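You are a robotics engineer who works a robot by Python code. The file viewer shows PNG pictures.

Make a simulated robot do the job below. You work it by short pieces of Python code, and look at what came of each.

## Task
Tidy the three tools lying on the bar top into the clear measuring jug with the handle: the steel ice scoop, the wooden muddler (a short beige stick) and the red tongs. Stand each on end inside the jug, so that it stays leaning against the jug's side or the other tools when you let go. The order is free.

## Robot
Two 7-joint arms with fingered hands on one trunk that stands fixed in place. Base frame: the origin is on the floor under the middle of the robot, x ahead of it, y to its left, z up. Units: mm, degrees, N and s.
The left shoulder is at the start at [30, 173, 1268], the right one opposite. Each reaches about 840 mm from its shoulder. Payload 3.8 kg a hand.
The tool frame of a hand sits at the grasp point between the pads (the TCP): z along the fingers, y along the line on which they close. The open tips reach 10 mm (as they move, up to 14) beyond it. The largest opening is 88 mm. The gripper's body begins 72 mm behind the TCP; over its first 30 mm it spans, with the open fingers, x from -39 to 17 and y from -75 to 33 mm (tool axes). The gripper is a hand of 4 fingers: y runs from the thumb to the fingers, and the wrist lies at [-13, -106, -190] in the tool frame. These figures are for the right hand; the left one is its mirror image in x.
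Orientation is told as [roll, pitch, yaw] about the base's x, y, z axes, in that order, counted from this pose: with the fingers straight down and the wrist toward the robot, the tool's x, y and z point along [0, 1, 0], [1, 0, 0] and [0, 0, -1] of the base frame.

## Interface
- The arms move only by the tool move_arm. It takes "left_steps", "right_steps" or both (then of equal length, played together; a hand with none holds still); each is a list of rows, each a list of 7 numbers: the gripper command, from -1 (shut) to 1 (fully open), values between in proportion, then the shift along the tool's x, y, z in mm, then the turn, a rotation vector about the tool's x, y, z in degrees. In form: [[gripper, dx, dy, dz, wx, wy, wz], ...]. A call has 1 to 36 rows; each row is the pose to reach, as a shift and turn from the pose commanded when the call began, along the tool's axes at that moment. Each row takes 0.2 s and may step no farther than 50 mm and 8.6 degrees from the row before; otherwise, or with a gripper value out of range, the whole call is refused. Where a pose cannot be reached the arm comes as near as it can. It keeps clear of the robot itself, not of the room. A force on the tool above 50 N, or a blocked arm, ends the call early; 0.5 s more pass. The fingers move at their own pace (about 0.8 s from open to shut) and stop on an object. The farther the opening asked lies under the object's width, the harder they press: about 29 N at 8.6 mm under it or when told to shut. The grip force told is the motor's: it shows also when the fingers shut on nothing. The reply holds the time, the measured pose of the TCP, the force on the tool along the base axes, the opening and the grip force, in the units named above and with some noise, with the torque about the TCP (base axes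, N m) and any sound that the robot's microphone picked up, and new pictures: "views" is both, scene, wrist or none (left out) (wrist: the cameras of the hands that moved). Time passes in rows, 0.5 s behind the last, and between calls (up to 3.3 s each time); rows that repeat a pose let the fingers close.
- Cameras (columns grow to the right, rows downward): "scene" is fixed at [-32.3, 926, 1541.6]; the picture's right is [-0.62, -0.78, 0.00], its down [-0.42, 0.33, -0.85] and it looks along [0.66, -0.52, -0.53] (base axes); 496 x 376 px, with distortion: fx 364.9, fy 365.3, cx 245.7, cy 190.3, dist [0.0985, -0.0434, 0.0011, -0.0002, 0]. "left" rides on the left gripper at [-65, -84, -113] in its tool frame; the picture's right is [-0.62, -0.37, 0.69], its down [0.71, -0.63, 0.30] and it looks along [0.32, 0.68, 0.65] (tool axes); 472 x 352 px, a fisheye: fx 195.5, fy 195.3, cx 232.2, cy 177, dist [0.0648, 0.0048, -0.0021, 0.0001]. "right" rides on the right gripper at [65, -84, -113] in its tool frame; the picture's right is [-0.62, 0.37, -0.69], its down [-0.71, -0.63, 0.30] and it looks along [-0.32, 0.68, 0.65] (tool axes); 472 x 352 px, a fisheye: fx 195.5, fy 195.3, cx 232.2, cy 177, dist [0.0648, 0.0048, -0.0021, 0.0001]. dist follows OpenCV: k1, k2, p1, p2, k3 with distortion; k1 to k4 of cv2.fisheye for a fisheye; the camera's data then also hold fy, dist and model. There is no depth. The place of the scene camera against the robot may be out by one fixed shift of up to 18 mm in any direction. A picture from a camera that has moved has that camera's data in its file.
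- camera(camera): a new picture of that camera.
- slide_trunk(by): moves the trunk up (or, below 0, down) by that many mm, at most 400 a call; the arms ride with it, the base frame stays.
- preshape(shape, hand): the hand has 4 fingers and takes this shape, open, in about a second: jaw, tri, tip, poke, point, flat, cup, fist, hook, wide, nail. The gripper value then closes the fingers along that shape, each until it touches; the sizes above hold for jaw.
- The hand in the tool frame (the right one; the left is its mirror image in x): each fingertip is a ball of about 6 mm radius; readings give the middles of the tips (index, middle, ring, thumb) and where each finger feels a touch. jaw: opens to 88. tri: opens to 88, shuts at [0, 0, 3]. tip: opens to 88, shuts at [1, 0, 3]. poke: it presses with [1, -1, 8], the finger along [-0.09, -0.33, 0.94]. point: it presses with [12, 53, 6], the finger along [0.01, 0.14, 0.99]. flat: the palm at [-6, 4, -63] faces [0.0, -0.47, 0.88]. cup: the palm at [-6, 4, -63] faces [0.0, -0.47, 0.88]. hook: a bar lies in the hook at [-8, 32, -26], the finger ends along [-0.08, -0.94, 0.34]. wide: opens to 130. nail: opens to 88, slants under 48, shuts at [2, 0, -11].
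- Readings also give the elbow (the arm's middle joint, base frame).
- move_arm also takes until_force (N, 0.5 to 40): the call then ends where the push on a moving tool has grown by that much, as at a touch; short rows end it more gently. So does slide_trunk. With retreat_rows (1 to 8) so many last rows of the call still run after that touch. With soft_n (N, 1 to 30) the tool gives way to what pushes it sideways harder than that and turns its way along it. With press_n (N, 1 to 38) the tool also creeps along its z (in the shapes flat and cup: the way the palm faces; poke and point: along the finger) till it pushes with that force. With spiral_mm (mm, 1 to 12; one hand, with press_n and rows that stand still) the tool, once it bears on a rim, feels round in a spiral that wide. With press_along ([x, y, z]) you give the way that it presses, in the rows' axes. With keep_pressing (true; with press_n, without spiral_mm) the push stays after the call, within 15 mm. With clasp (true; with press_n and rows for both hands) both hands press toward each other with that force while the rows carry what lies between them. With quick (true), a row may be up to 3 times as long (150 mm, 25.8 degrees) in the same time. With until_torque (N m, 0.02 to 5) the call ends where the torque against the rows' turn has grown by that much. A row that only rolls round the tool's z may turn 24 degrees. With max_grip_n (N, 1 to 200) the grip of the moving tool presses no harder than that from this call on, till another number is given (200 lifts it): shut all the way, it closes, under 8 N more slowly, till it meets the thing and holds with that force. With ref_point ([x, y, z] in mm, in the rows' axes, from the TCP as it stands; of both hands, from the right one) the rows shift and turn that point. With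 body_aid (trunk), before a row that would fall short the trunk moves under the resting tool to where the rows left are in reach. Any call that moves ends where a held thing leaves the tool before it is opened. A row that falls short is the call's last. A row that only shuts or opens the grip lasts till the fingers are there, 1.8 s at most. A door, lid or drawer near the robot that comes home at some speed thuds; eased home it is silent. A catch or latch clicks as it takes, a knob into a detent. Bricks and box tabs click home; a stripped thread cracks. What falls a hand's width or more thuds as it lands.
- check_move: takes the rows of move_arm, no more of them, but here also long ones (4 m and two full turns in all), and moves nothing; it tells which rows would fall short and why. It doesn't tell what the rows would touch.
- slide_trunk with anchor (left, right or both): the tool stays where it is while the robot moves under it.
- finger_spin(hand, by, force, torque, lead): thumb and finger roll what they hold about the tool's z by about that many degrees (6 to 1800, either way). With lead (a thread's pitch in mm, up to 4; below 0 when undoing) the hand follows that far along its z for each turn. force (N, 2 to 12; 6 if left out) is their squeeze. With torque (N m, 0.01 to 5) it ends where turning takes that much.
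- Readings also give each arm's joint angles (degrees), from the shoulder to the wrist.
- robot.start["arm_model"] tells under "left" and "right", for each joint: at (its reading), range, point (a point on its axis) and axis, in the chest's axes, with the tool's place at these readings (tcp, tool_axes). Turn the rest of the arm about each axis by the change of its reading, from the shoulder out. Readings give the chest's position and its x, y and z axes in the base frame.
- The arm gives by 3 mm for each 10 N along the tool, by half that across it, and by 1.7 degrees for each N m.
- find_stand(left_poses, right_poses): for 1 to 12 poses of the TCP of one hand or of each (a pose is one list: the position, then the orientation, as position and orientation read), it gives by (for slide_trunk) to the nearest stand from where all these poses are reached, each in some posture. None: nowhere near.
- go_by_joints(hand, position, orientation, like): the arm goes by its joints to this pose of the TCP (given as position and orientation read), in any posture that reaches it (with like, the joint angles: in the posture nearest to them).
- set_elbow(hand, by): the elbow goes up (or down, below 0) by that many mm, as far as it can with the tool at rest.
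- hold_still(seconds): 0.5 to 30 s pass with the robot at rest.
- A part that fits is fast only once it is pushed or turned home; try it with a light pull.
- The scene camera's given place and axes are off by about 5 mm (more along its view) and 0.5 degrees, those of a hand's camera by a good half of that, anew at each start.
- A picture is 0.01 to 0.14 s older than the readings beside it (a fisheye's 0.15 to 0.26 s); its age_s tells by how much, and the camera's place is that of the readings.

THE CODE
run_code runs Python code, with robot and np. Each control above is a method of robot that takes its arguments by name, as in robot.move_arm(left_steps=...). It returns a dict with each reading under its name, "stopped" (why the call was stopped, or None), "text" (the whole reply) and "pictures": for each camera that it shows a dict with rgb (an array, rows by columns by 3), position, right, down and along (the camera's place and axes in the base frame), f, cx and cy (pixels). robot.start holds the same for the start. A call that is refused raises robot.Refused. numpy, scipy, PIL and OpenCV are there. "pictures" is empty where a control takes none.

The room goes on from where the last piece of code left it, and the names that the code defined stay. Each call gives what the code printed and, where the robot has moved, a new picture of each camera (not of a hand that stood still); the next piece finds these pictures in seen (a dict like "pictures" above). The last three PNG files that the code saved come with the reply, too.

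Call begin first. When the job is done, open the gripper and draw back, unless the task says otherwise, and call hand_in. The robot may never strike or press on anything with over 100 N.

Request:
begin()

```text
The code runs in /workdir/runs/start0.
t: 0.0
left_position: [279.6, 388.4, 1344.8]
left_orientation: [0.0, 0.0, 0.0]
left_contact_force: [0.1, 0.1, -0.1]
left_ft_torque: [0.02, 0.01, 0.03]
left_grip_width: 87.4
left_grip_force: 0.1
left_shape: jaw
left_fingertips: [[-4.1, 49.3, 2.3], [9.6, 49.9, 2.8], [23.1, 50.1, -1.0], [0.6, -49.8, 0.0]]
left_joint angles: [32.6, -26.2, -4.7, 118.5, 8.9, 47.4, -48.0]
left_elbow: [-61.7, 224.1, 1575.2]
right_position: [499.2, 86.7, 1346.1]
right_orientation: [0.0, -0.1, 0.0]
right_contact_force: [-0.1, -0.6, -0.2]
right_ft_torque: [0.0, -0.02, -0.01]
right_grip_width: 87.5
right_grip_force: 0.1
right_shape: jaw
right_fingertips: [[5.8, 49.3, 2.9], [-8.7, 50.3, 2.8], [-22.9, 49.8, -0.1], [-0.3, -50.4, 0.3]]
right_joint angles: [-43.2, 31.7, -2.1, 82.1, -45.1, 56.3, 57.5]
right_elbow: [178.9, -132.2, 1555.2]
trunk travel left (down, up): [-275.0, 315.0]
chest position: [-0.3, 0.2, 1268.0]
chest axes: [[1.0, 0.0, -0.0002], [0.0, 1.0, -0.0001], [0.0002, 0.0001, 1.0]]
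at 0 s; pictures: scene, right, left
```

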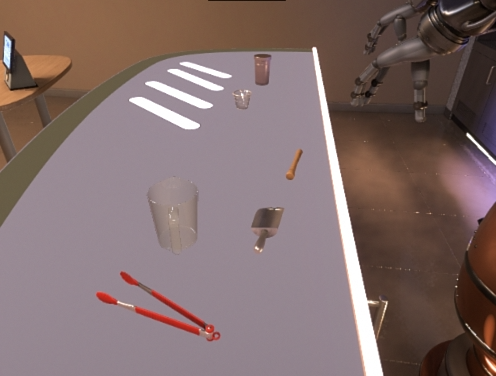

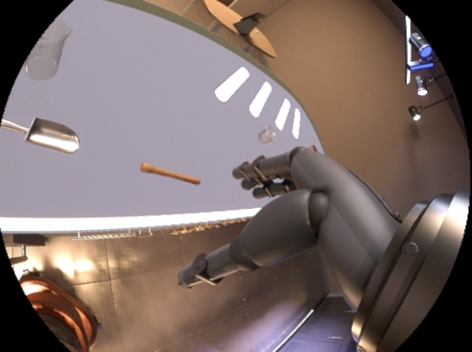

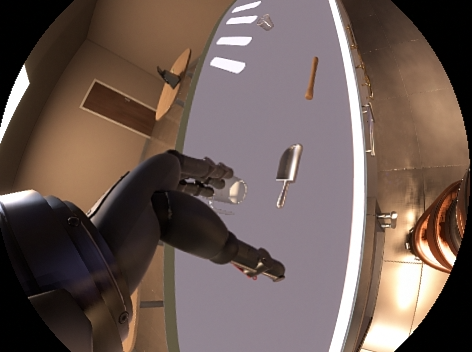

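```python
import cv2, json
from PIL import Image
print(robot.start.keys())
for k,p in robot.start['pictures'].items():
    print(k,{a:(b if a!='rgb' else b.shape) for a,b in p.items()})
print(robot.start['arm_model'])
def save(p,name,box=None,s=3):
    im=p['rgb']
    if box: im=im[box[1]:box[3],box[0]:box[2]]
    im=cv2.resize(np.asarray(im).astype(np.uint8),None,fx=s,fy=s,interpolation=cv2.INTER_CUBIC)
    Image.fromarray(im).save(name+'.png')
for k,p in robot.start['pictures'].items(): save(p,k,None,3)
```

```text
dict_keys(['stopped', 'text', 't', 'left_position', 'left_orientation', 'left_contact_force', 'left_ft_torque', 'left_grip_width', 'left_grip_force', 'left_shape', 'left_fingertips', 'left_joint angles', 'left_elbow', 'right_position', 'right_orientation', 'right_contact_force', 'right_ft_torque', 'right_grip_width', 'right_grip_force', 'right_shape', 'right_fingertips', 'right_joint angles', 'right_elbow', 'trunk travel left (down, up)', 'chest position', 'chest axes', 'pictures', 'arm_model'])
scene {'position': array([ -32.3,  926. , 1541.6]), 'right': array([-0.6201, -0.7845,  0.    ]), 'down': array([-0.4183,  0.3307, -0.846 ]), 'along': array([ 0.6637, -0.5246, -0.5332]), 'f': 364.9, 'cx': 245.7, 'cy': 190.3, 'fy': 365.3, 'dist': array([ 0.0985, -0.0434,  0.0011, -0.0002,  0.    ]), 'model': 'radial', 'age_s': 0.076, 'rgb': (376, 496, 3)}
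right {'position': array([ 414.9,  151. , 1461.1]), 'right': array([ 0.3679, -0.6203,  0.6928]), 'down': array([-0.6297, -0.7143, -0.3052]), 'along': array([ 0.6842, -0.3239, -0.6534]), 'f': 195.5, 'cx': 232.2, 'cy': 177.0, 'fy': 195.3, 'dist': array([ 0.0648,  0.0048, -0.0021,  0.0001]), 'model': 'fisheye', 'age_s': 0.195, 'rgb': (352, 472, 3)}
left {'position': array([ 196.6,  324.3, 1457.8]), 'right': array([-0.3691, -0.6196, -0.6927]), 'down': array([-0.6307,  0.7145, -0.303 ]), 'along': array([ 0.6826,  0.325 , -0.6545]), 'f': 195.5, 'cx': 232.2, 'cy': 177.0, 'fy': 195.3, 'dist': array([ 0.0648,  0.0048, -0.0021,  0.0001]), 'model': 'fisheye', 'age_s': 0.206, 'rgb': (352, 472, 3)}
{'left': {'at': [32.65, -26.19, -4.67, 118.47, 8.94, 47.45, -48.0], 'range': [[-129.0, 129.0], [-84.0, 118.0], [-147.0, 147.0], [2.0, 147.0], [-164.0, 164.0], [-115.0, 115.0], [-172.0, 172.0]], 'point': [[29.8, 119.1, -148.3], [29.8, 173.3, 0.3], [-6.2, 181.4, 89.7], [-64.9, 224.1, 306.3], [11.7, 290.2, 315.8], [173.7, 401.0, 266.5], [215.9, 401.0, 210.6]], 'axis': [[-0.0002, 0.3428, 0.9394], [-0.5394, 0.791, -0.2887], [0.3718, -0.0839, -0.9245], [-0.5991, 0.7391, -0.308], [-0.8006, -0.5475, 0.2434], [-0.5935, 0.6691, -0.4473], [-0.6019, -0.0001, 0.7986]], 'slides': [False, False, False, False, False, False, False], 'tcp': [279.7, 388.4, 76.7], 'tool_axes': [[-0.0001, 1.0, 0.0], [1.0, 0.0001, 0.0001], [0.0001, 0.0, -1.0]]}, 'right': {'at': [-43.22, 31.75, -2.13, 82.09, -45.06, 56.3, 57.47], 'range': [[-129.0, 129.0], [-84.0, 118.0], [-147.0, 147.0], [2.0, 147.0], [-164.0, 164.0], [-115.0, 115.0], [-172.0, 172.0]], 'point': [[29.8, -119.3, -148.3], [29.8, -173.6, 0.2], [66.9, -169.0, 89.5], [176.2, -133.6, 286.9], [252.4, -68.6, 304.2], [392.3, 73.4, 269.1], [434.4, 73.4, 213.2]], 'axis': [[0.0002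, 0.343, -0.9394], [-0.6849, 0.6845, 0.2498], [0.3833, 0.0468, 0.9224], [-0.6614, 0.711, 0.2387], [0.6913, 0.7014, -0.1737], [-0.6732, 0.5377, -0.5076], [0.602, 0.0, -0.7985]], 'slides': [False, False, False, False, False, False, False], 'tcp': [498.3, 86.0, 79.3], 'tool_axes': [[0.0001, 1.0, 0.0], [1.0, -0.0001, 0.0003], [0.0003, 0.0, -1.0]]}}
at 0 s; pictures: scene.png, right.png, left.png
```

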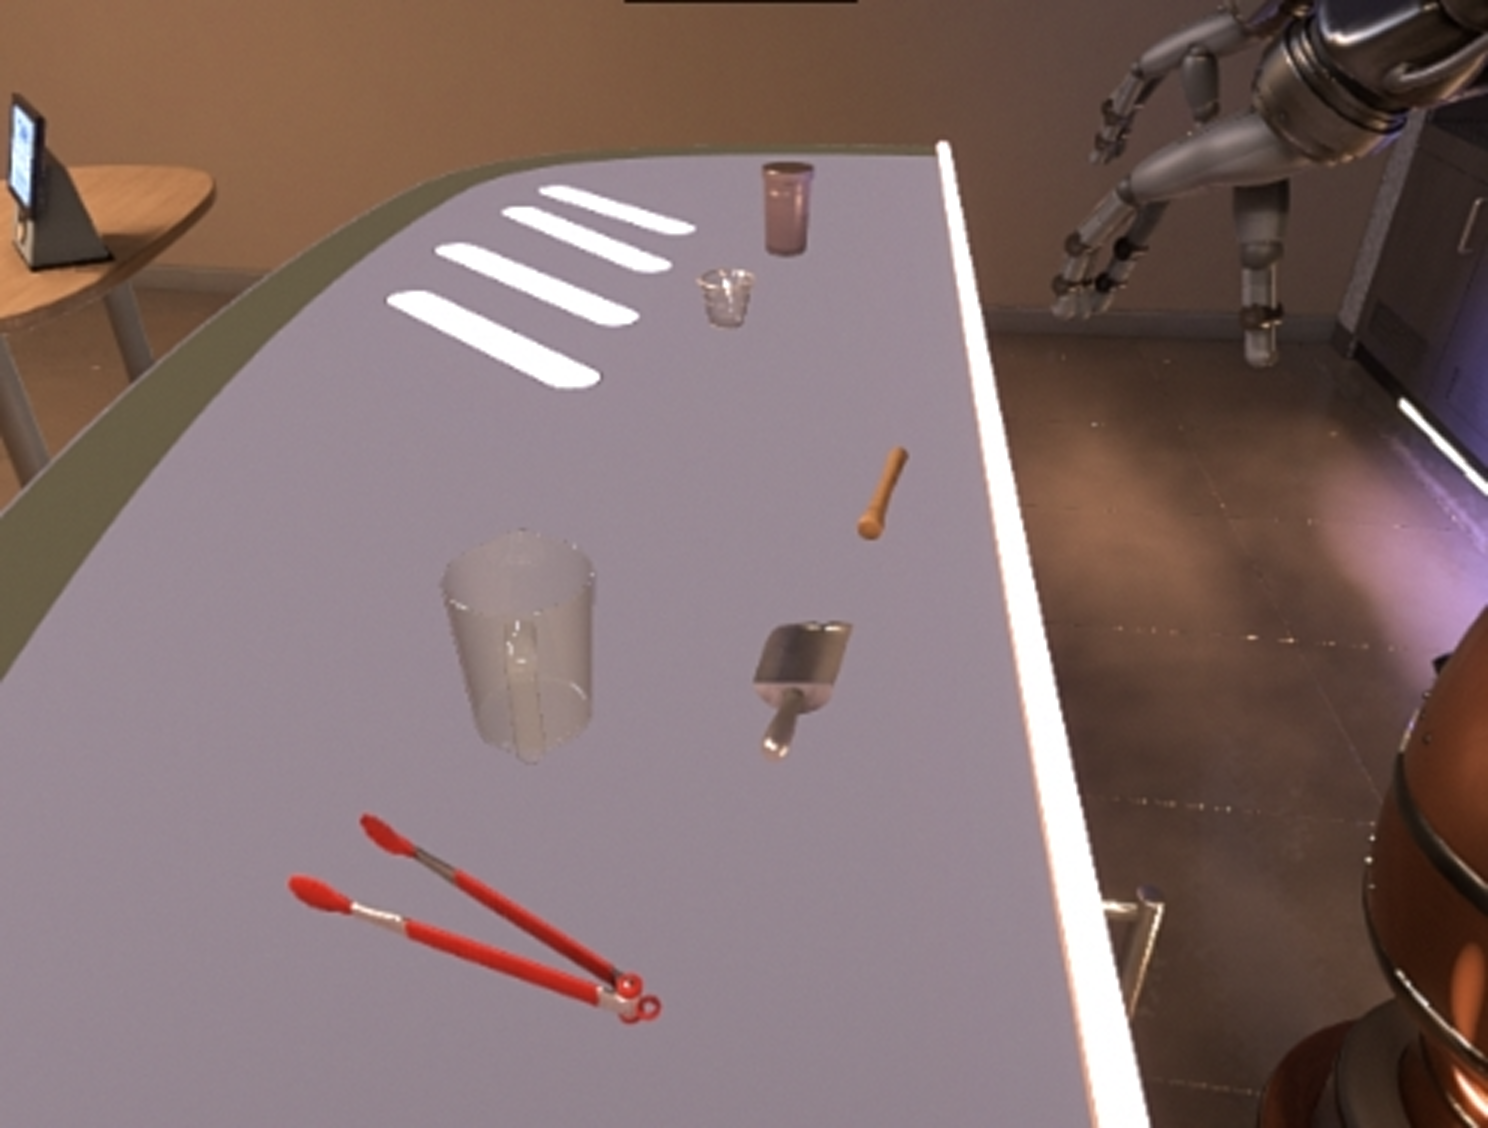

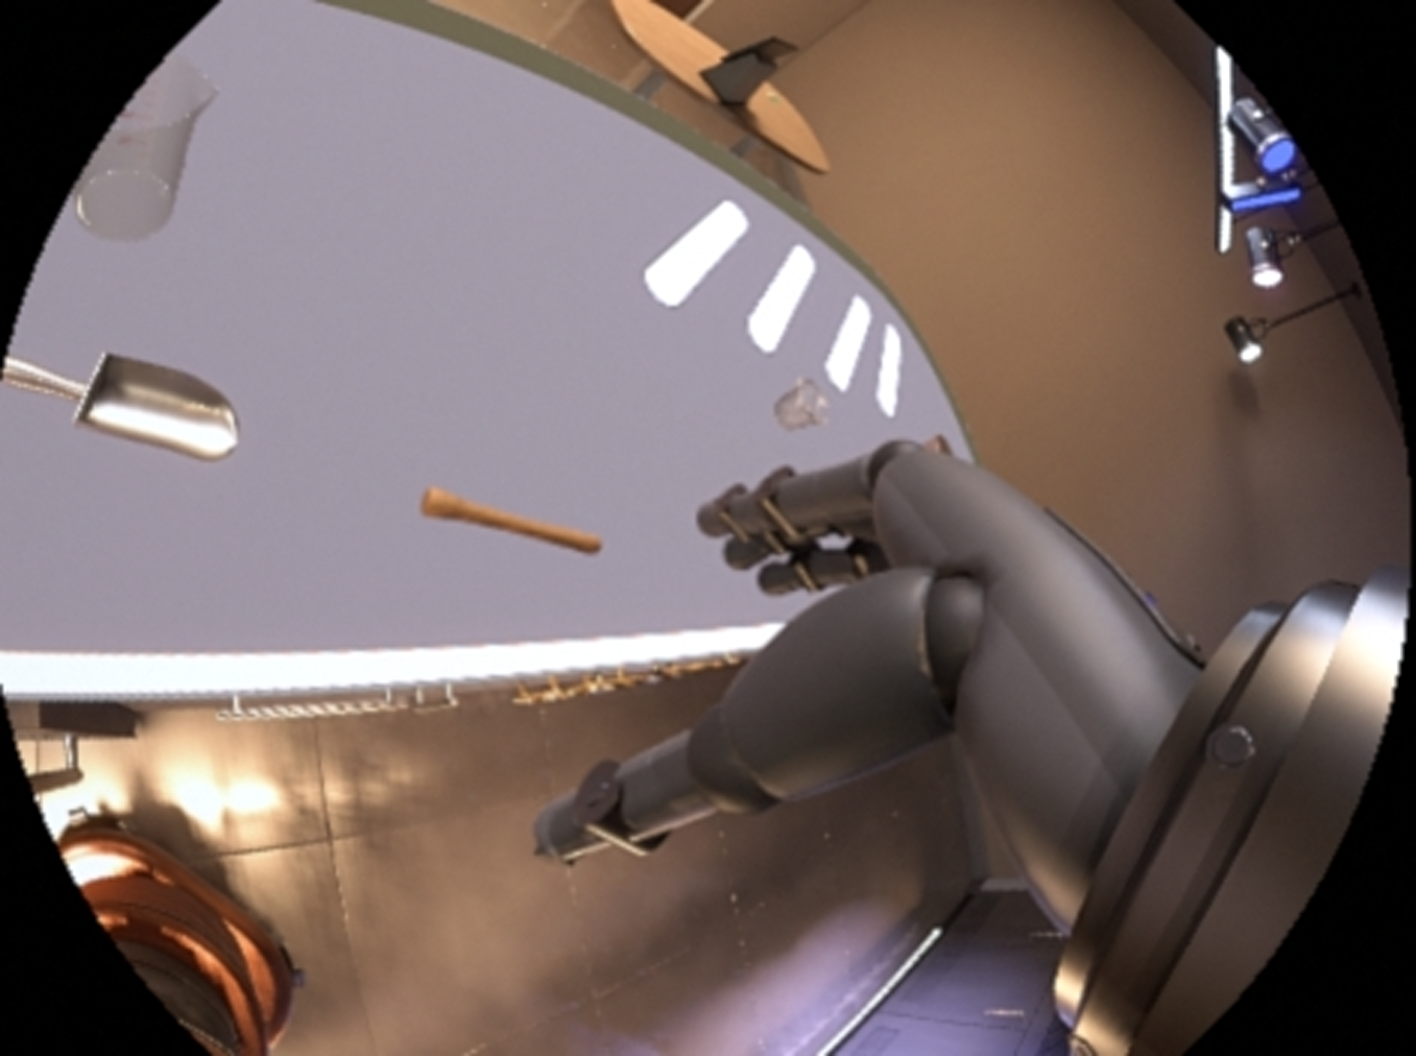

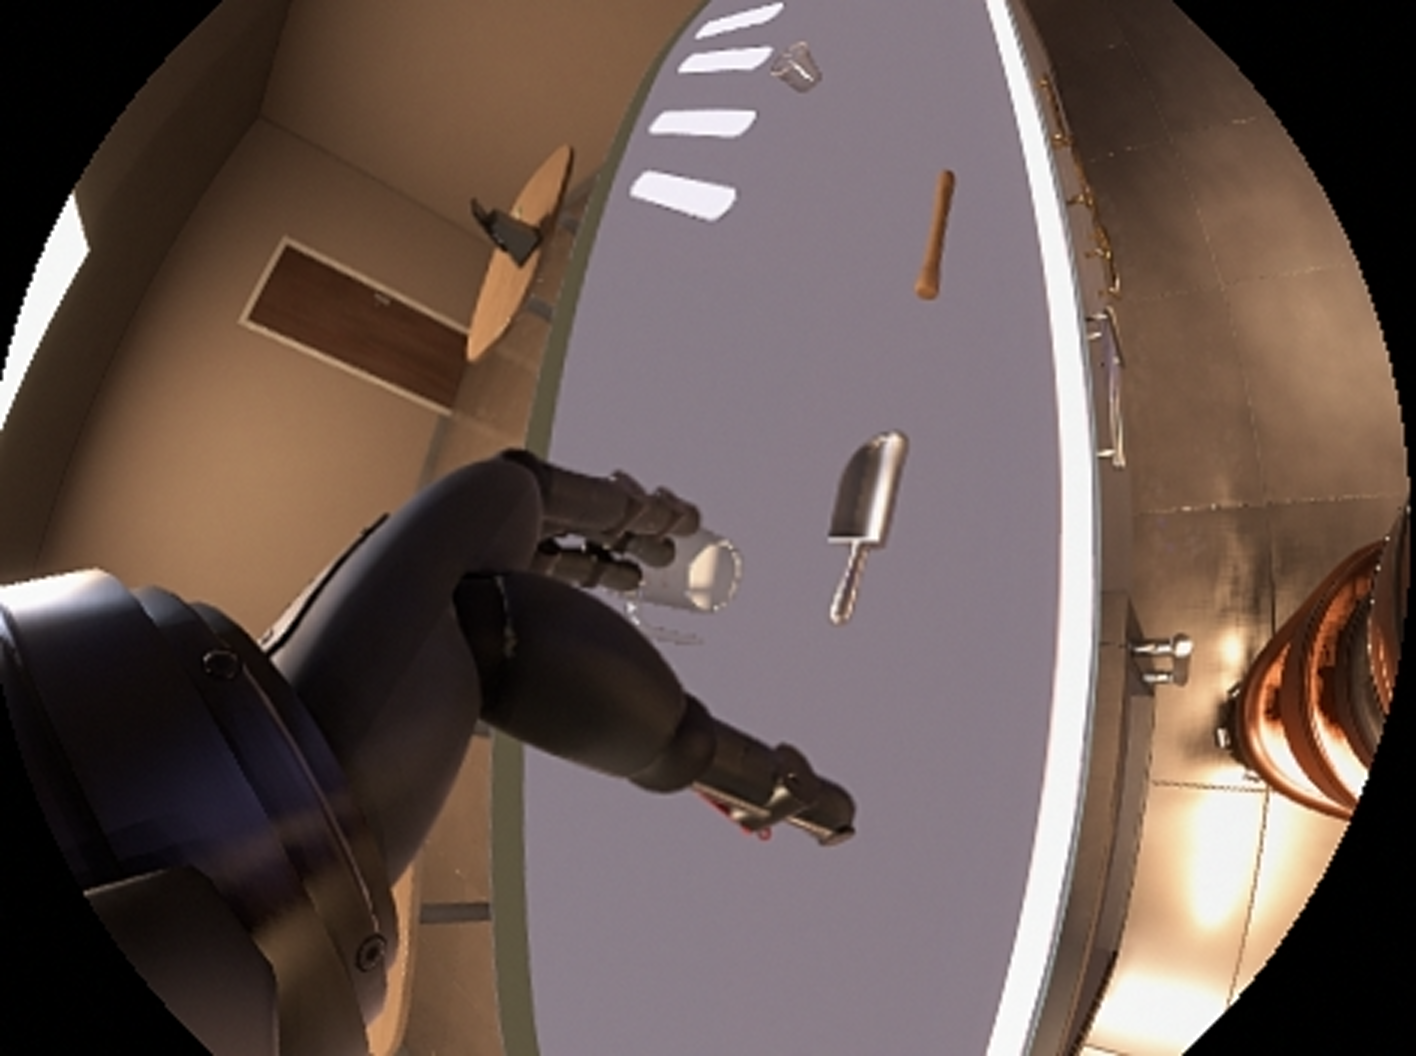

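```python
from scipy.spatial.transform import Rotation as Rot
from scipy.optimize import least_squares
np.set_printoptions(precision=1,suppress=True,linewidth=160)
def KK(p): return np.array([[p['f'],0,p['cx']],[0,p['fy'],p['cy']],[0,0,1.]])
def RR(p): return np.array([p['right'],p['down'],p['along']]).T
def ray(p,u,v):
    a=np.array([[[u,v]]],float)
    if p['model']=='fisheye':
        x=(u-p['cx'])/p['f'];y=(v-p['cy'])/p['fy'];td=np.hypot(x,y);k=p['dist'];t=td
        for i in range(30): t=td/(1+k[0]*t**2+k[1]*t**4+k[2]*t**6+k[3]*t**8)
        d=np.array([np.sin(t)*x/td,np.sin(t)*y/td,np.cos(t)])
    else:
        n=cv2.undistortPoints(a,KK(p),np.array(p['dist']))[0,0]; d=np.array([n[0],n[1],1])
    d=RR(p)@d
    return np.array(p['position'],float),d/np.linalg.norm(d)
def proj(p,X):
    X=np.atleast_2d(np.array(X,float)); c=(X-p['position'])@RR(p)
    if p['model']=='fisheye':
        r=np.hypot(c[:,0],c[:,1]);t=np.arctan2(r,c[:,2]);k=p['dist']
        td=t*(1+k[0]*t**2+k[1]*t**4+k[2]*t**6+k[3]*t**8)
        return np.stack([p['cx']+p['f']*td*c[:,0]/r,p['cy']+p['fy']*td*c[:,1]/r],1)
    return cv2.projectPoints(c,np.zeros(3),np.zeros(3),KK(p),np.array(p['dist']))[0][:,0]
def onz(p,u,v,z):
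    o,d=ray(p,u,v); return o+d*(z-o[2])/d[2]
def tri(*obs):
    A=np.zeros((3,3));b=np.zeros(3);rs=[ray(*o) for o in obs]
    for o,d in rs:
        M=np.eye(3)-np.outer(d,d);A+=M;b+=M@o
    X=np.linalg.solve(A,b)
    return X,np.array([np.linalg.norm(np.cross(X-o,d)) for o,d in rs])
P0=robot.start['pictures'];S,Rr,L=P0['scene'],P0['right'],P0['left']
def t3(u,v): return ((u+.5)/3-.5,(v+.5)/3-.5)
print('mud head',tri((S,*t3(870,528)),(Rr,*t3(427,502)),(L,*t3(927,291))))
print('mud tail',tri((S,*t3(899,452)),(Rr,*t3(598,545)),(L,*t3(947,175))))
print('mud head',tri((Rr,*t3(427,502)),(L,*t3(927,291))))
print('mud tail',tri((Rr,*t3(598,545)),(L,*t3(947,175))))
print('scoop end',tri((S,*t3(774,750)),(L,*t3(839,618))))
print('scoop corner',tri((S,*t3(755,683)),(L,*t3(829,540)),(Rr,*t3(107,354))))
print('scoop corner',tri((S,*t3(833,683)),(L,*t3(882,543)),(Rr,*t3(77,420))))
print('jug bottom',tri((S,*t3(533,713)),(L,*t3(714,573)),(Rr,*t3(124,205))))
print('ring',tri((S,*t3(649,1008)),(L,*t3(765,834))))
```

```text
mud head (array([703.6, 160.1, 940. ]), array([3.8, 1.5, 5.1]))
mud tail (array([824.6,  -6.5, 935.3]), array([3.8, 0.3, 3.6]))
mud head (array([695. , 161.6, 954.6]), array([1.1, 1.1]))
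mud tail (array([820.9,  -3.9, 941.7]), array([1.4, 1.4]))
scoop end (array([482.3, 486. , 948.9]), array([4.3, 4.3]))
scoop corner (array([556.8, 445. , 952.6]), array([4.9, 4.3, 1.8]))
scoop corner (array([501.7, 402.9, 964.2]), array([3.1, 2.6, 2. ]))
jug bottom (array([666.8, 601. , 928.9]), array([4.6, 8.3, 5.2]))
ring (array([356.9, 693.4, 935.6]), array([3.5, 3.5]))
at 0 s; pictures: none, as the robot has not moved
```

```python
def ortho(p,z,xr,yr,res=1.0,name=None,grid=100):
    xs=np.arange(xr[1],xr[0],-res);ys=np.arange(yr[1],yr[0],-res)
    X,Y=np.meshgrid(xs,ys,indexing='ij')
    pts=np.stack([X.ravel(),Y.ravel(),np.full(X.size,z)],1).astype(float)
    uv=proj(p,pts).reshape(X.shape+(2,)).astype(np.float32)
    im=cv2.remap(np.asarray(p['rgb']).astype(np.uint8),uv[...,0],uv[...,1],cv2.INTER_CUBIC)
    im=np.ascontiguousarray(im)
    if grid:
        for x in np.arange(np.ceil(xr[0]/grid)*grid,xr[1],grid):
            r=int((xr[1]-x)/res);im[min(r,len(im)-1),::3]=(0,255,0);cv2.putText(im,str(int(x)),(2,r-2),0,.45,(255,255,0),1)
        for y in np.arange(np.ceil(yr[0]/grid)*grid,yr[1],grid):
            c=int((yr[1]-y)/res);im[::3,min(c,im.shape[1]-1)]=(0,255,0);cv2.putText(im,str(int(y)),(c+2,12),0,.45,(255,255,0),1)
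    if name: Image.fromarray(im).save(name+'.png')
    return im
ortho(S,932,(100,1100),(-300,1000),1,'o_s');ortho(L,932,(100,1100),(-300,1000),1,'o_l');ortho(Rr,932,(100,1100),(-300,1000),1,'o_r');
```

```text
at 0 s; pictures: o_s.png, o_l.png, o_r.png
```

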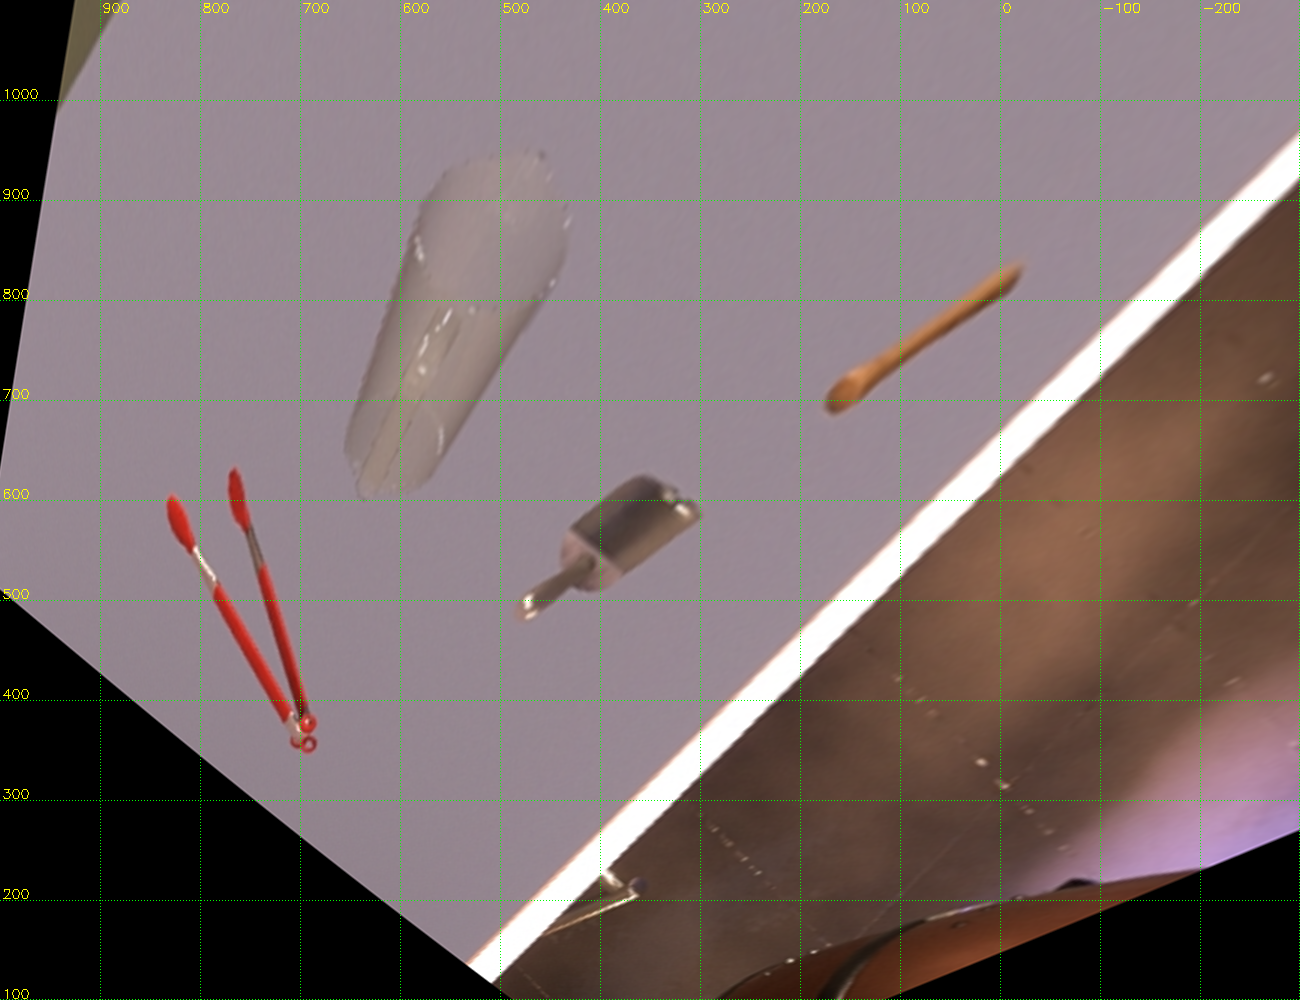

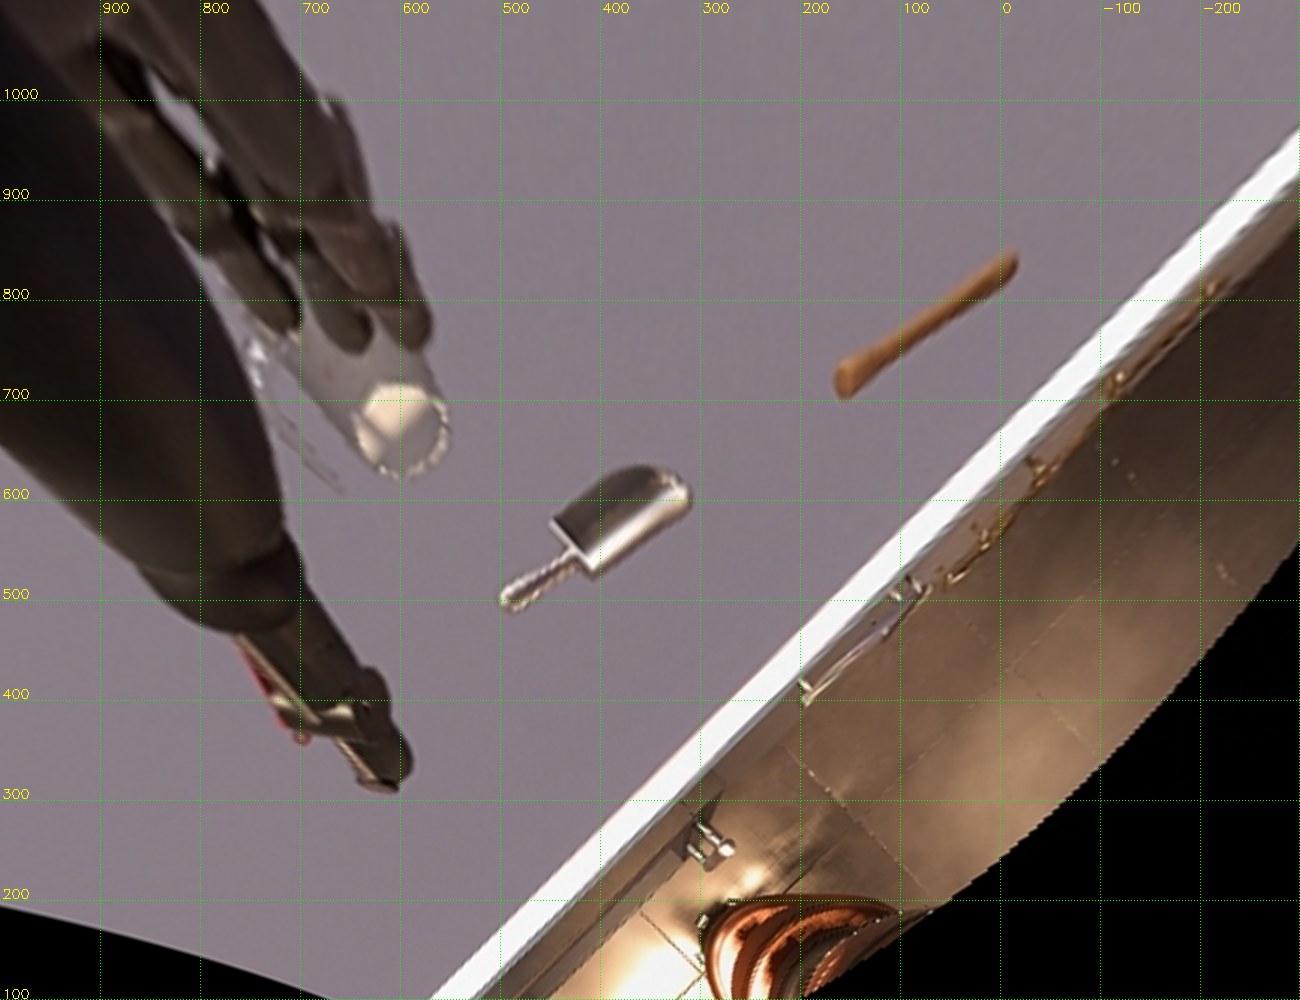

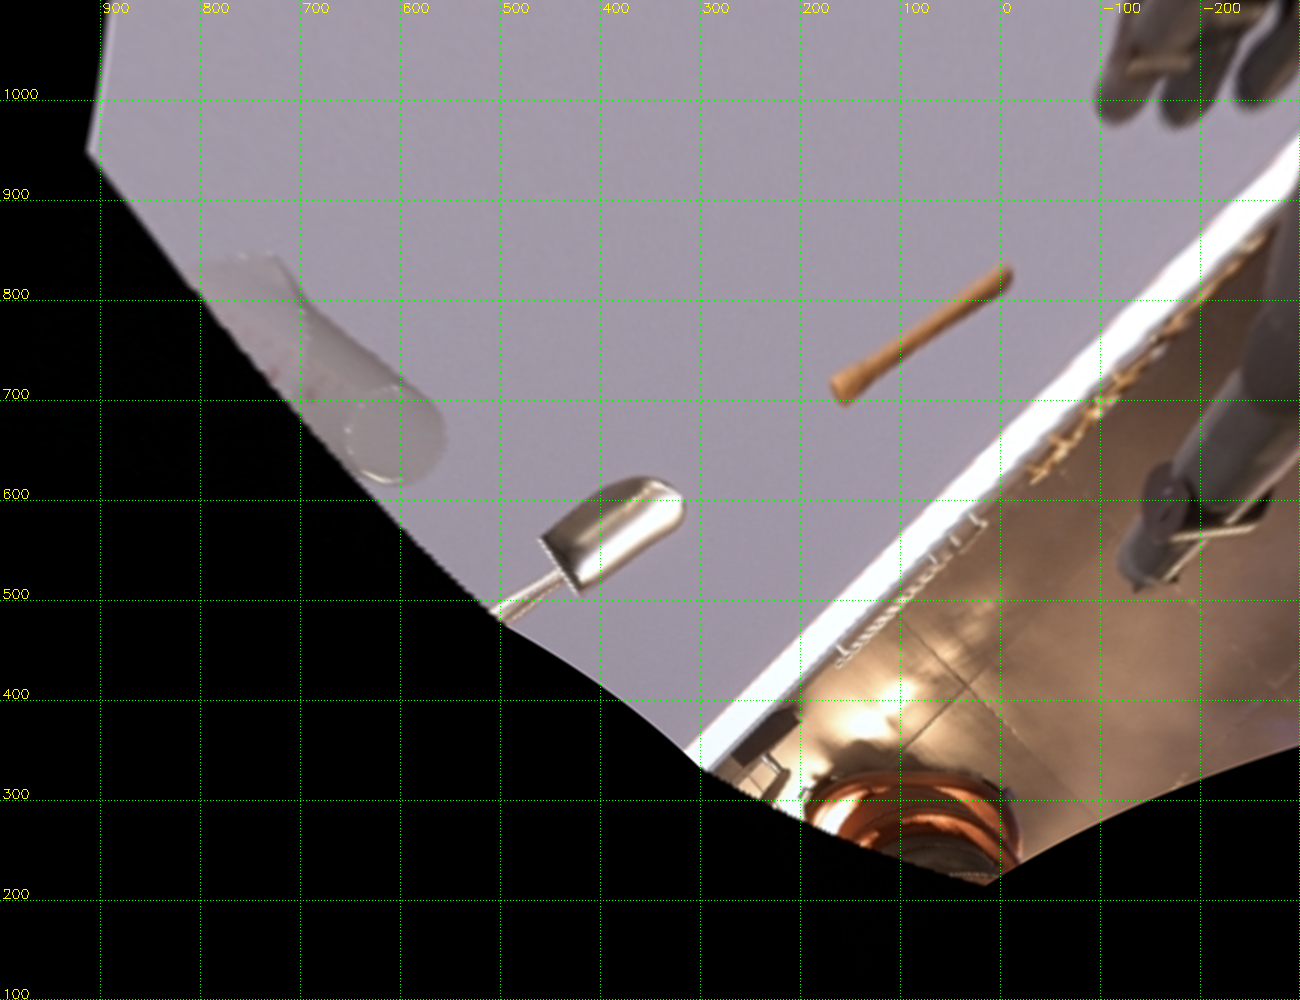

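```python
R0=np.array([[0,1,0],[1,0,0],[0,0,-1.]]).T
def o2R(o): return Rot.from_euler('xyz',o,degrees=True).as_matrix()@R0
def R2o(R): return Rot.from_matrix(R@R0.T).as_euler('xyz',degrees=True)
def rv(v): return Rot.from_rotvec(np.radians(np.array(v,float))).as_matrix()
def unit(v): v=np.array(v,float); return v/np.linalg.norm(v)
AM=robot.start['arm_model']
def fk(h,q,cz=1268.,full=False):
    m=AM[h];R=np.eye(3);t=np.zeros(3);pts=[]
    for i in range(7):
        p=np.array(m['point'][i]);a=unit(m['axis'][i]);pts.append(R@p+t+[0,0,cz])
        an=np.radians(q[i]-m['at'][i]);K=np.array([[0,-a[2],a[1]],[a[2],0,-a[0]],[-a[1],a[0],0]])
        Ri=np.eye(3)+np.sin(an)*K+(1-np.cos(an))*K@K
        t=t+R@(p-Ri@p);R=R@Ri
    P=R@np.array(m['tcp'])+t+[0,0,cz];Rt=R@np.array(m['tool_axes']).T
    return (P,Rt,np.array(pts)) if full else (P,Rt)
def ik(h,P,R,cz,q0,w=0.01):
    rg=np.array(AM[h]['range']);lo=rg[:,0]+3;hi=rg[:,1]-3;q0=np.clip(np.array(q0,float),lo+.01,hi-.01)
    def f(q):
        p,r=fk(h,q,cz);return np.r_[p-P,Rot.from_matrix(r@R.T).as_rotvec()*200,w*(q-q0)]
    s=least_squares(f,q0,bounds=(lo,hi),max_nfev=60);return s.x,np.linalg.norm(s.fun[:6])
ST=dict(robot.start)
def upd(r):
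    for k,v in r.items():
        if k!='pictures': ST[k]=v
    return r
def pose(h): return np.array(ST[h+'_position'],float),o2R(ST[h+'_orientation'])
def show(h,r=None):
    print(h,'P',np.array(ST[h+'_position']),'o',np.array(ST[h+'_orientation']),'F',np.array(ST[h+'_contact_force']),'T',ST[h+'_ft_torque'],'w',ST[h+'_grip_width'],'gf',ST[h+'_grip_force'],'\n   q',np.array(ST[h+'_joint angles']),'elb',np.array(ST[h+'_elbow']),'cz',ST['chest position'][2],'stopped',ST['stopped'])
    for k in ST:
        if ('sound' in k or 'touch' in k or 'hear' in k) and r is not None and k in r: print('  ',k,ST[k])
G={'left':1.0,'right':1.0}
def path(P0_,R0_,wps,step=35,ang=6):
    out=[];p,r=P0_,R0_
    for (P,R) in wps:
        P=np.array(P,float);w=Rot.from_matrix(r.T@R).as_rotvec()
        n=max(1,int(np.ceil(max(np.linalg.norm(P-p)/step,np.degrees(np.linalg.norm(w))/ang))))
        for i in range(1,n+1): out.append((p+(P-p)*i/n,r@Rot.from_rotvec(w*i/n).as_matrix()))
        p,r=P,R
    return out
def torows(p,r,ps,g): return [[float(g)]+[float(x) for x in r.T@(P-p)]+[float(x) for x in np.degrees(Rot.from_matrix(r.T@R).as_rotvec())] for P,R in ps]
def chk(h,wps):
    p,r=pose(h);return robot.check_move(**{h+'_steps':torows(p,r,wps,G[h])})['text']
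def mv(h,wps,g=None,step=35,ang=6,quiet=False,**kw):
    if g is not None: G[h]=g
    p,r=pose(h);ps=path(p,r,wps,step,ang)
    while ps:
        p,r=pose(h);ch,ps=ps[:30],ps[30:]
        res=upd(robot.move_arm(**{h+'_steps':torows(p,r,ch,G[h])},**kw))
        if res['stopped']: break
    if not quiet: show(h,res)
    return res
def grip(h,g,n=4,**kw):
    G[h]=g;res=upd(robot.move_arm(**{h+'_steps':[[g,0,0,0,0,0,0]]*n},**kw));show(h,res);return res
def cam(c):
    r=robot.camera(camera=c);return r['pictures'][c]
for h in ('left','right'):
    p,r,pts=fk(h,ST[h+'_joint angles'],full=True);print(p,R2o(r));print(pts)
    print(np.linalg.norm(pts[3]-pts[1]),np.linalg.norm(pts[5]-pts[3]))
    print([round(np.linalg.norm(np.diff(fk(h,[0,0,0,a,0,0,0],full=True)[2][[1,5]],axis=0))) for a in (2,10,20,30,40,60)])
    print(fk(h,[0]*7,full=True))
```

```text
[ 279.7  388.4 1344.6] [ 0. -0. -0.]
[[  29.8  119.1 1119.7]
 [  29.8  173.3 1268.3]
 [  -6.2  181.4 1357.7]
 [ -65.   224.2 1574.3]
 [  11.6  290.2 1583.7]
 [ 173.7  400.9 1534.4]
 [ 215.9  401.  1478.5]]
324.3219552801338 299.6791805730802
[621, 624, 623, 617, 607, 573]
(array([  59.2,  447.8, 2057.3]), array([[ 0. , -0.8,  0.6],
       [ 0.9,  0.2,  0.3],
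       [-0.3,  0.6,  0.8]]), array([[  29.8,  119.1, 1119.7],
       [  29.8,  173.3, 1268.3],
       [  29.7,  206.5, 1359.2],
       [  65.2,  283.8, 1571.1],
       [  29.7,  316.5, 1660.6],
       [  29.7,  385.9, 1850.7],
       [  29.6,  409.8, 1916.5]]))
[ 498.3   85.8 1347.7] [ 0.  -0.1 -0. ]
[[  29.8 -119.3 1119.7]
 [  29.8 -173.6 1268.2]
 [  66.9 -169.1 1357.5]
 [ 176.1 -133.8 1555. ]
 [ 252.3  -68.9 1572.4]
 [ 392.2   73.2 1537.4]
 [ 434.3   73.2 1481.5]]
324.3915104083722 299.7749946357457
[621, 624, 623, 617, 607, 573]
(array([  59.1, -448.3, 2057.3]), array([[-0. , -0.8,  0.6],
       [ 0.9, -0.2, -0.3],
       [ 0.3,  0.6,  0.8]]), array([[  29.8, -119.3, 1119.7],
       [  29.7, -173.6, 1268.2],
       [  29.8, -206.8, 1359.2],
       [  65.1, -284.2, 1571.1],
       [  29.7, -316.9, 1660.6],
       [  29.6, -386.3, 1850.7],
       [  29.6, -410.3, 1916.4]]))
at 0 s; pictures: none, as the robot has not moved
```

```python
r=upd(robot.slide_trunk(by=-130));show('left');show('right')
wr=[([600,-90,1130],o2R([0,-10,5]))]
wl=[([470,600,1190],o2R([0,-5,45]))]
print(chk('right',wr));print(chk('left',wl))
```

```text
left P [ 280.1  389.4 1214.1] o [0. 0. 0.] F [-0.8 -0.7  0.6] T [0.0, 0.02, -0.02] w 87.4 gf 0.1 
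   q [ 32.5 -26.2  -4.7 118.3   8.8  47.6 -47.8] elb [ -64.1  225.5 1444.2] cz 1138.3 stopped None
right P [ 496.7   85.8 1217.2] o [ 0.  -0.1  0. ] F [-0.4 -0.1  0.1] T [0.04, -0.01, 0.0] w 87.5 gf 0.1 
   q [-43.2  31.7  -2.   82.1 -45.1  56.4  57.5] elb [ 176.4 -132.3 1423.6] cz 1138.3 stopped None
every row is in reach
right fingertips at the last pose, as now bent (base frame): [[650.0, -80.0, 1136.0], [652.0, -94.0, 1135.0], [653.0, -108.0, 1138.0], [553.0, -94.0, 1120.0]]
every row is in reach
left fingertips at the last pose, as now bent (base frame): [[508.0, 630.0, 1193.0], [499.0, 641.0, 1192.0], [489.0, 651.0, 1195.0], [435.0, 564.0, 1185.0]]
at 2 s; pictures: scene, right, left
```

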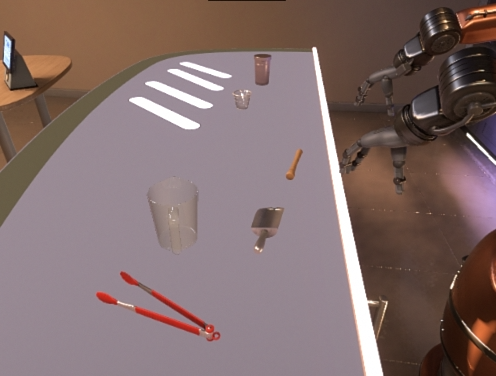

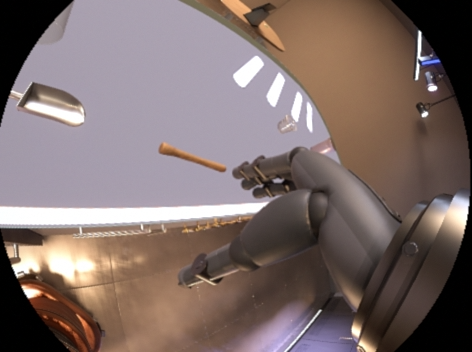

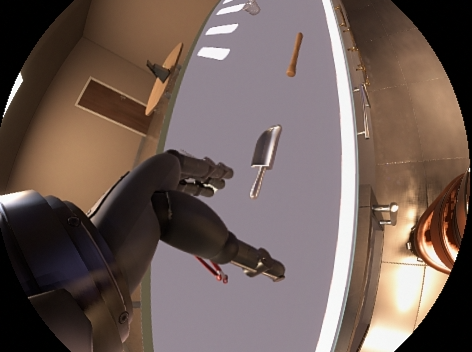

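```python
V={'L1':seen['left'],'R1':seen['right'],'S1':seen['scene']}
mv('left',[([450,640,1190],o2R([0,-5,60]))])
mv('right',[([640,-100,1110],o2R([0,-10,20]))])
V['L2']=cam('left');V['R2']=cam('right')
save(V['L2'],'l');save(V['R2'],'r')
```

```text
left P [ 449.1  639.9 1190.5] o [ 0.1 -5.1 59.9] F [-0.3 -0.2  0.1] T [-0.01, 0.02, 0.01] w 87.4 gf 0.2 
   q [ 40.3  19.6   4.3  67.3 -41.1  44.4  35.7] elb [ 138.2  355.9 1383.8] cz 1138.3 stopped None
right P [ 641.6  -99.5 1111.6] o [-0.2 -9.8 20. ] F [ 0.9  0.6 -0.2] T [0.04, 0.0, -0.04] w 87.5 gf 0.1 
   q [  1.1  35.6  13.   84.3 -36.2  20.7   8.1] elb [ 245.4 -253.7 1366.4] cz 1138.2 stopped None
at 7 s; pictures: scene, right, left, l.png, r.png
```

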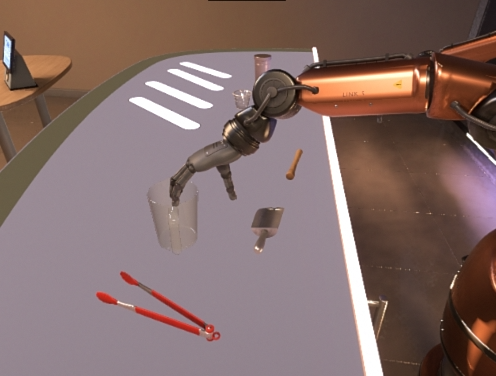

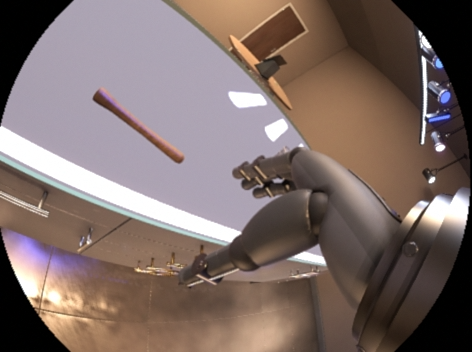

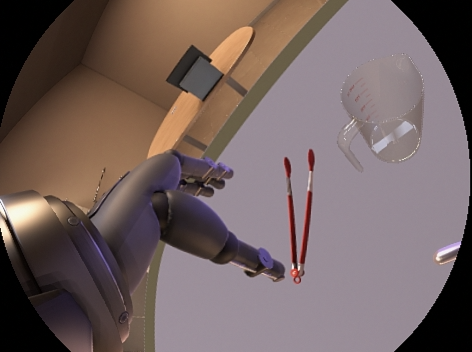

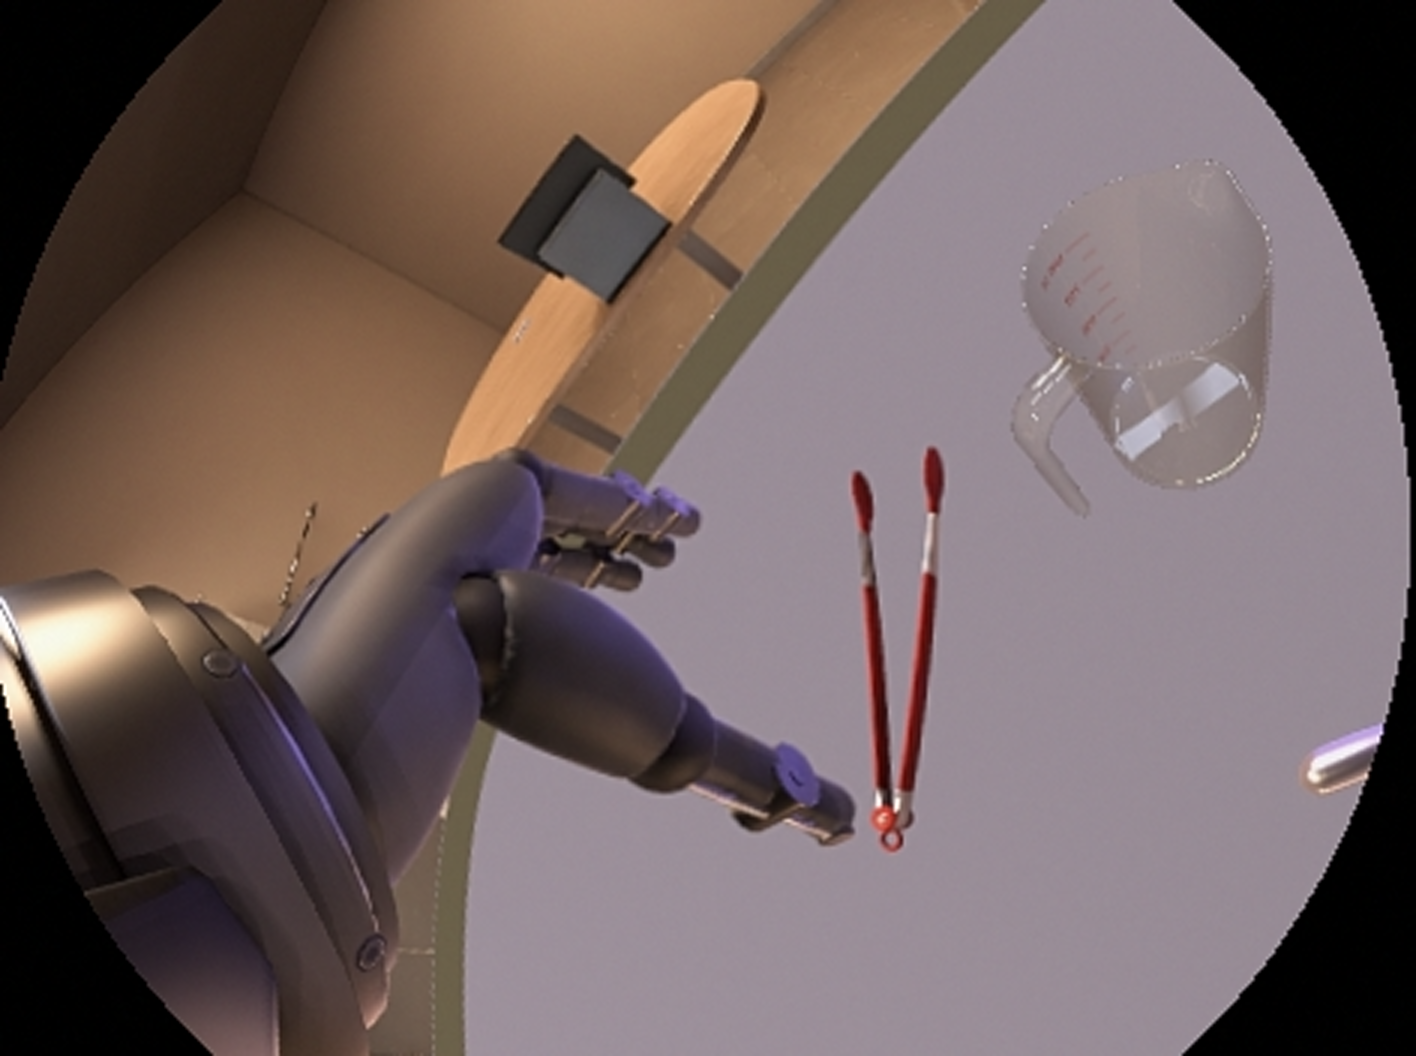

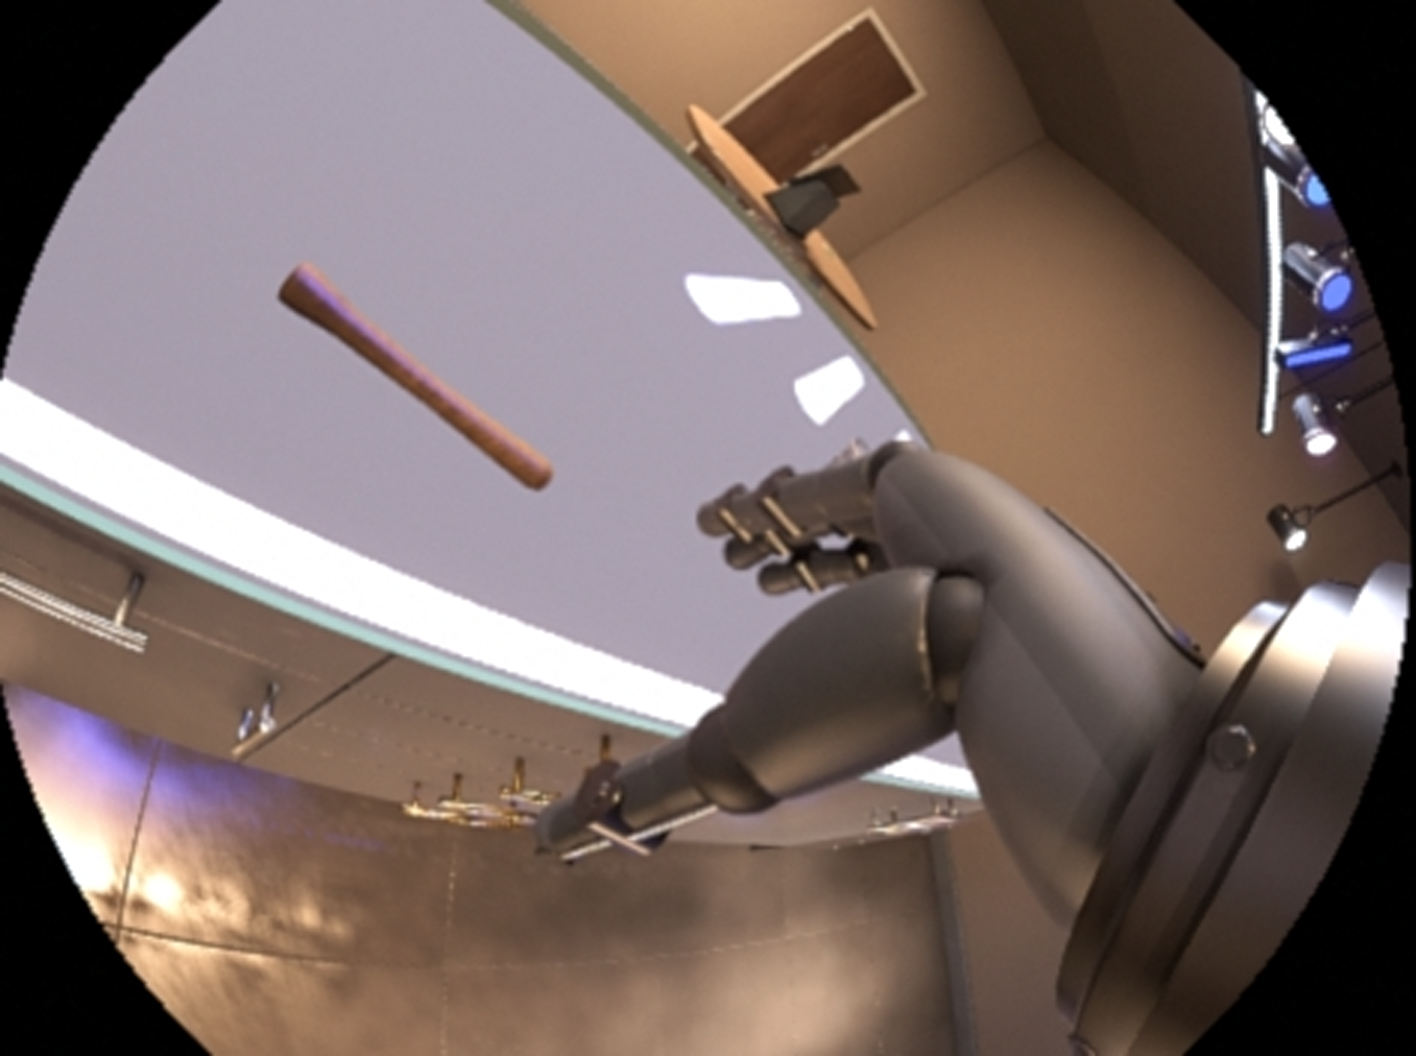

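```python
mv('left',[([400,570,1080],o2R([0,0,36]))])
V['L3']=cam('left');save(V['L3'],'l3')
mv('left',[([400,570,975],o2R([0,0,36]))])
r=mv('left',[([400,570,920],o2R([0,0,36]))],step=2.5,until_force=3)
print(r['text'])
V['L4']=cam('left');save(V['L4'],'l4')
mv('left',[([400,570,1000],o2R([0,0,36]))])
```

```text
left P [ 399.2  568.  1077.8] o [ 0.   0.2 36. ] F [-0.5  0.1  0.4] T [0.02, 0.01, -0.03] w 87.4 gf 0.1 
   q [ 56.4  12.   13.3  98.2 -23.   20.8   3.6] elb [  92.3  355.6 1401.1] cz 1138.2 stopped None
left P [402.3 569.6 977.7] o [-0.3 -0.3 36.1] F [-1.3 -0.3 -0.4] T [-0.04, -0.03, 0.01] w 87.4 gf 0.1 
   q [ 50.2  22.    2.  102.7 -30.3   4.8  10.7] elb [ 127.6  378.1 1364. ] cz 1138.3 stopped None
left P [400.3 571.6 939.6] o [ 0.1 -0.3 36.1] F [ 0.8 -0.1  0.8] T [0.03, -0.06, 0.02] w 87.4 gf 0.0 
   q [ 46.   26.8  -4.8 102.9 -30.3  -1.1  11.6] elb [ 151.5  387.5 1348.9] cz 1138.2 stopped stopped in row 18 (left hand): the force on the tool changed by as much as was asked; the commanded pose now lies on the row's line, as far along as the tool got
   left_touch [None, [7.0, 52.5, 8.5], None, None]
t: 13.7
left_position: [400.3, 571.6, 939.6]
left_orientation: [0.1, -0.3, 36.1]
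left_contact_force: [0.8, -0.1, 0.8]
left_ft_torque: [0.03, -0.06, 0.02]
left_grip_width: 87.4
left_grip_force: 0.0
left_shape: jaw
left_fingertips: [[-4.1, 49.3, 2.3], [9.6, 49.9, 2.8], [23.1, 50.1, -1.0], [0.6, -49.8, 0.0]]
left_touch: [-, [7.0, 52.5, 8.5], -, -]
left_joint angles: [46.0, 26.8, -4.8, 102.9, -30.3, -1.1, 11.6]
left_elbow: [151.5, 387.5, 1348.9]
right_position: [641.2, -99.7, 1111.8]
right_orientation: [-0.2, -9.8, 19.9]
right_contact_force: [-0.1, 0.8, 0.3]
right_ft_torque: [-0.01, -0.01, -0.03]
right_grip_width: 87.5
right_grip_force: 0.0
right_shape: jaw
right_fingertips: [[5.8, 49.3, 2.9], [-8.7, 50.3, 2.8], [-22.9, 49.8, -0.1], [-0.3, -50.4, 0.3]]
right_joint angles: [1.1, 35.5, 12.9, 84.4, -36.3, 20.7, 8.2]
right_elbow: [245.4, -253.7, 1366.4]
left joints allow a turn about the tool's z of: [0.0, -150.0]
trunk travel left (down, up): [-145.0, 445.0]
chest position: [0.5, 1.3, 1138.2]
chest axes: [[1.0, 0.0, -0.0001], [0.0, 1.0, 0.0001], [0.0001, -0.0001, 1.0]]
stopped in row 18 (left hand): the force on the tool changed by as much as was asked; the commanded pose now lies on the row's line, as far along as the tool got
left P [400.  569.5 998.9] o [ 0.   0.3 36.1] F [ 0.6  0.7 -0.1] T [-0.04, -0.02, 0.02] w 87.5 gf 0.0 
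   q [ 51.3  19.5   4.3 102.2 -29.2   8.6   9.5] elb [ 121.8  373.3 1374.7] cz 1138.2 stopped None
at 15 s; pictures: scene, left, l3.png, l4.png
```

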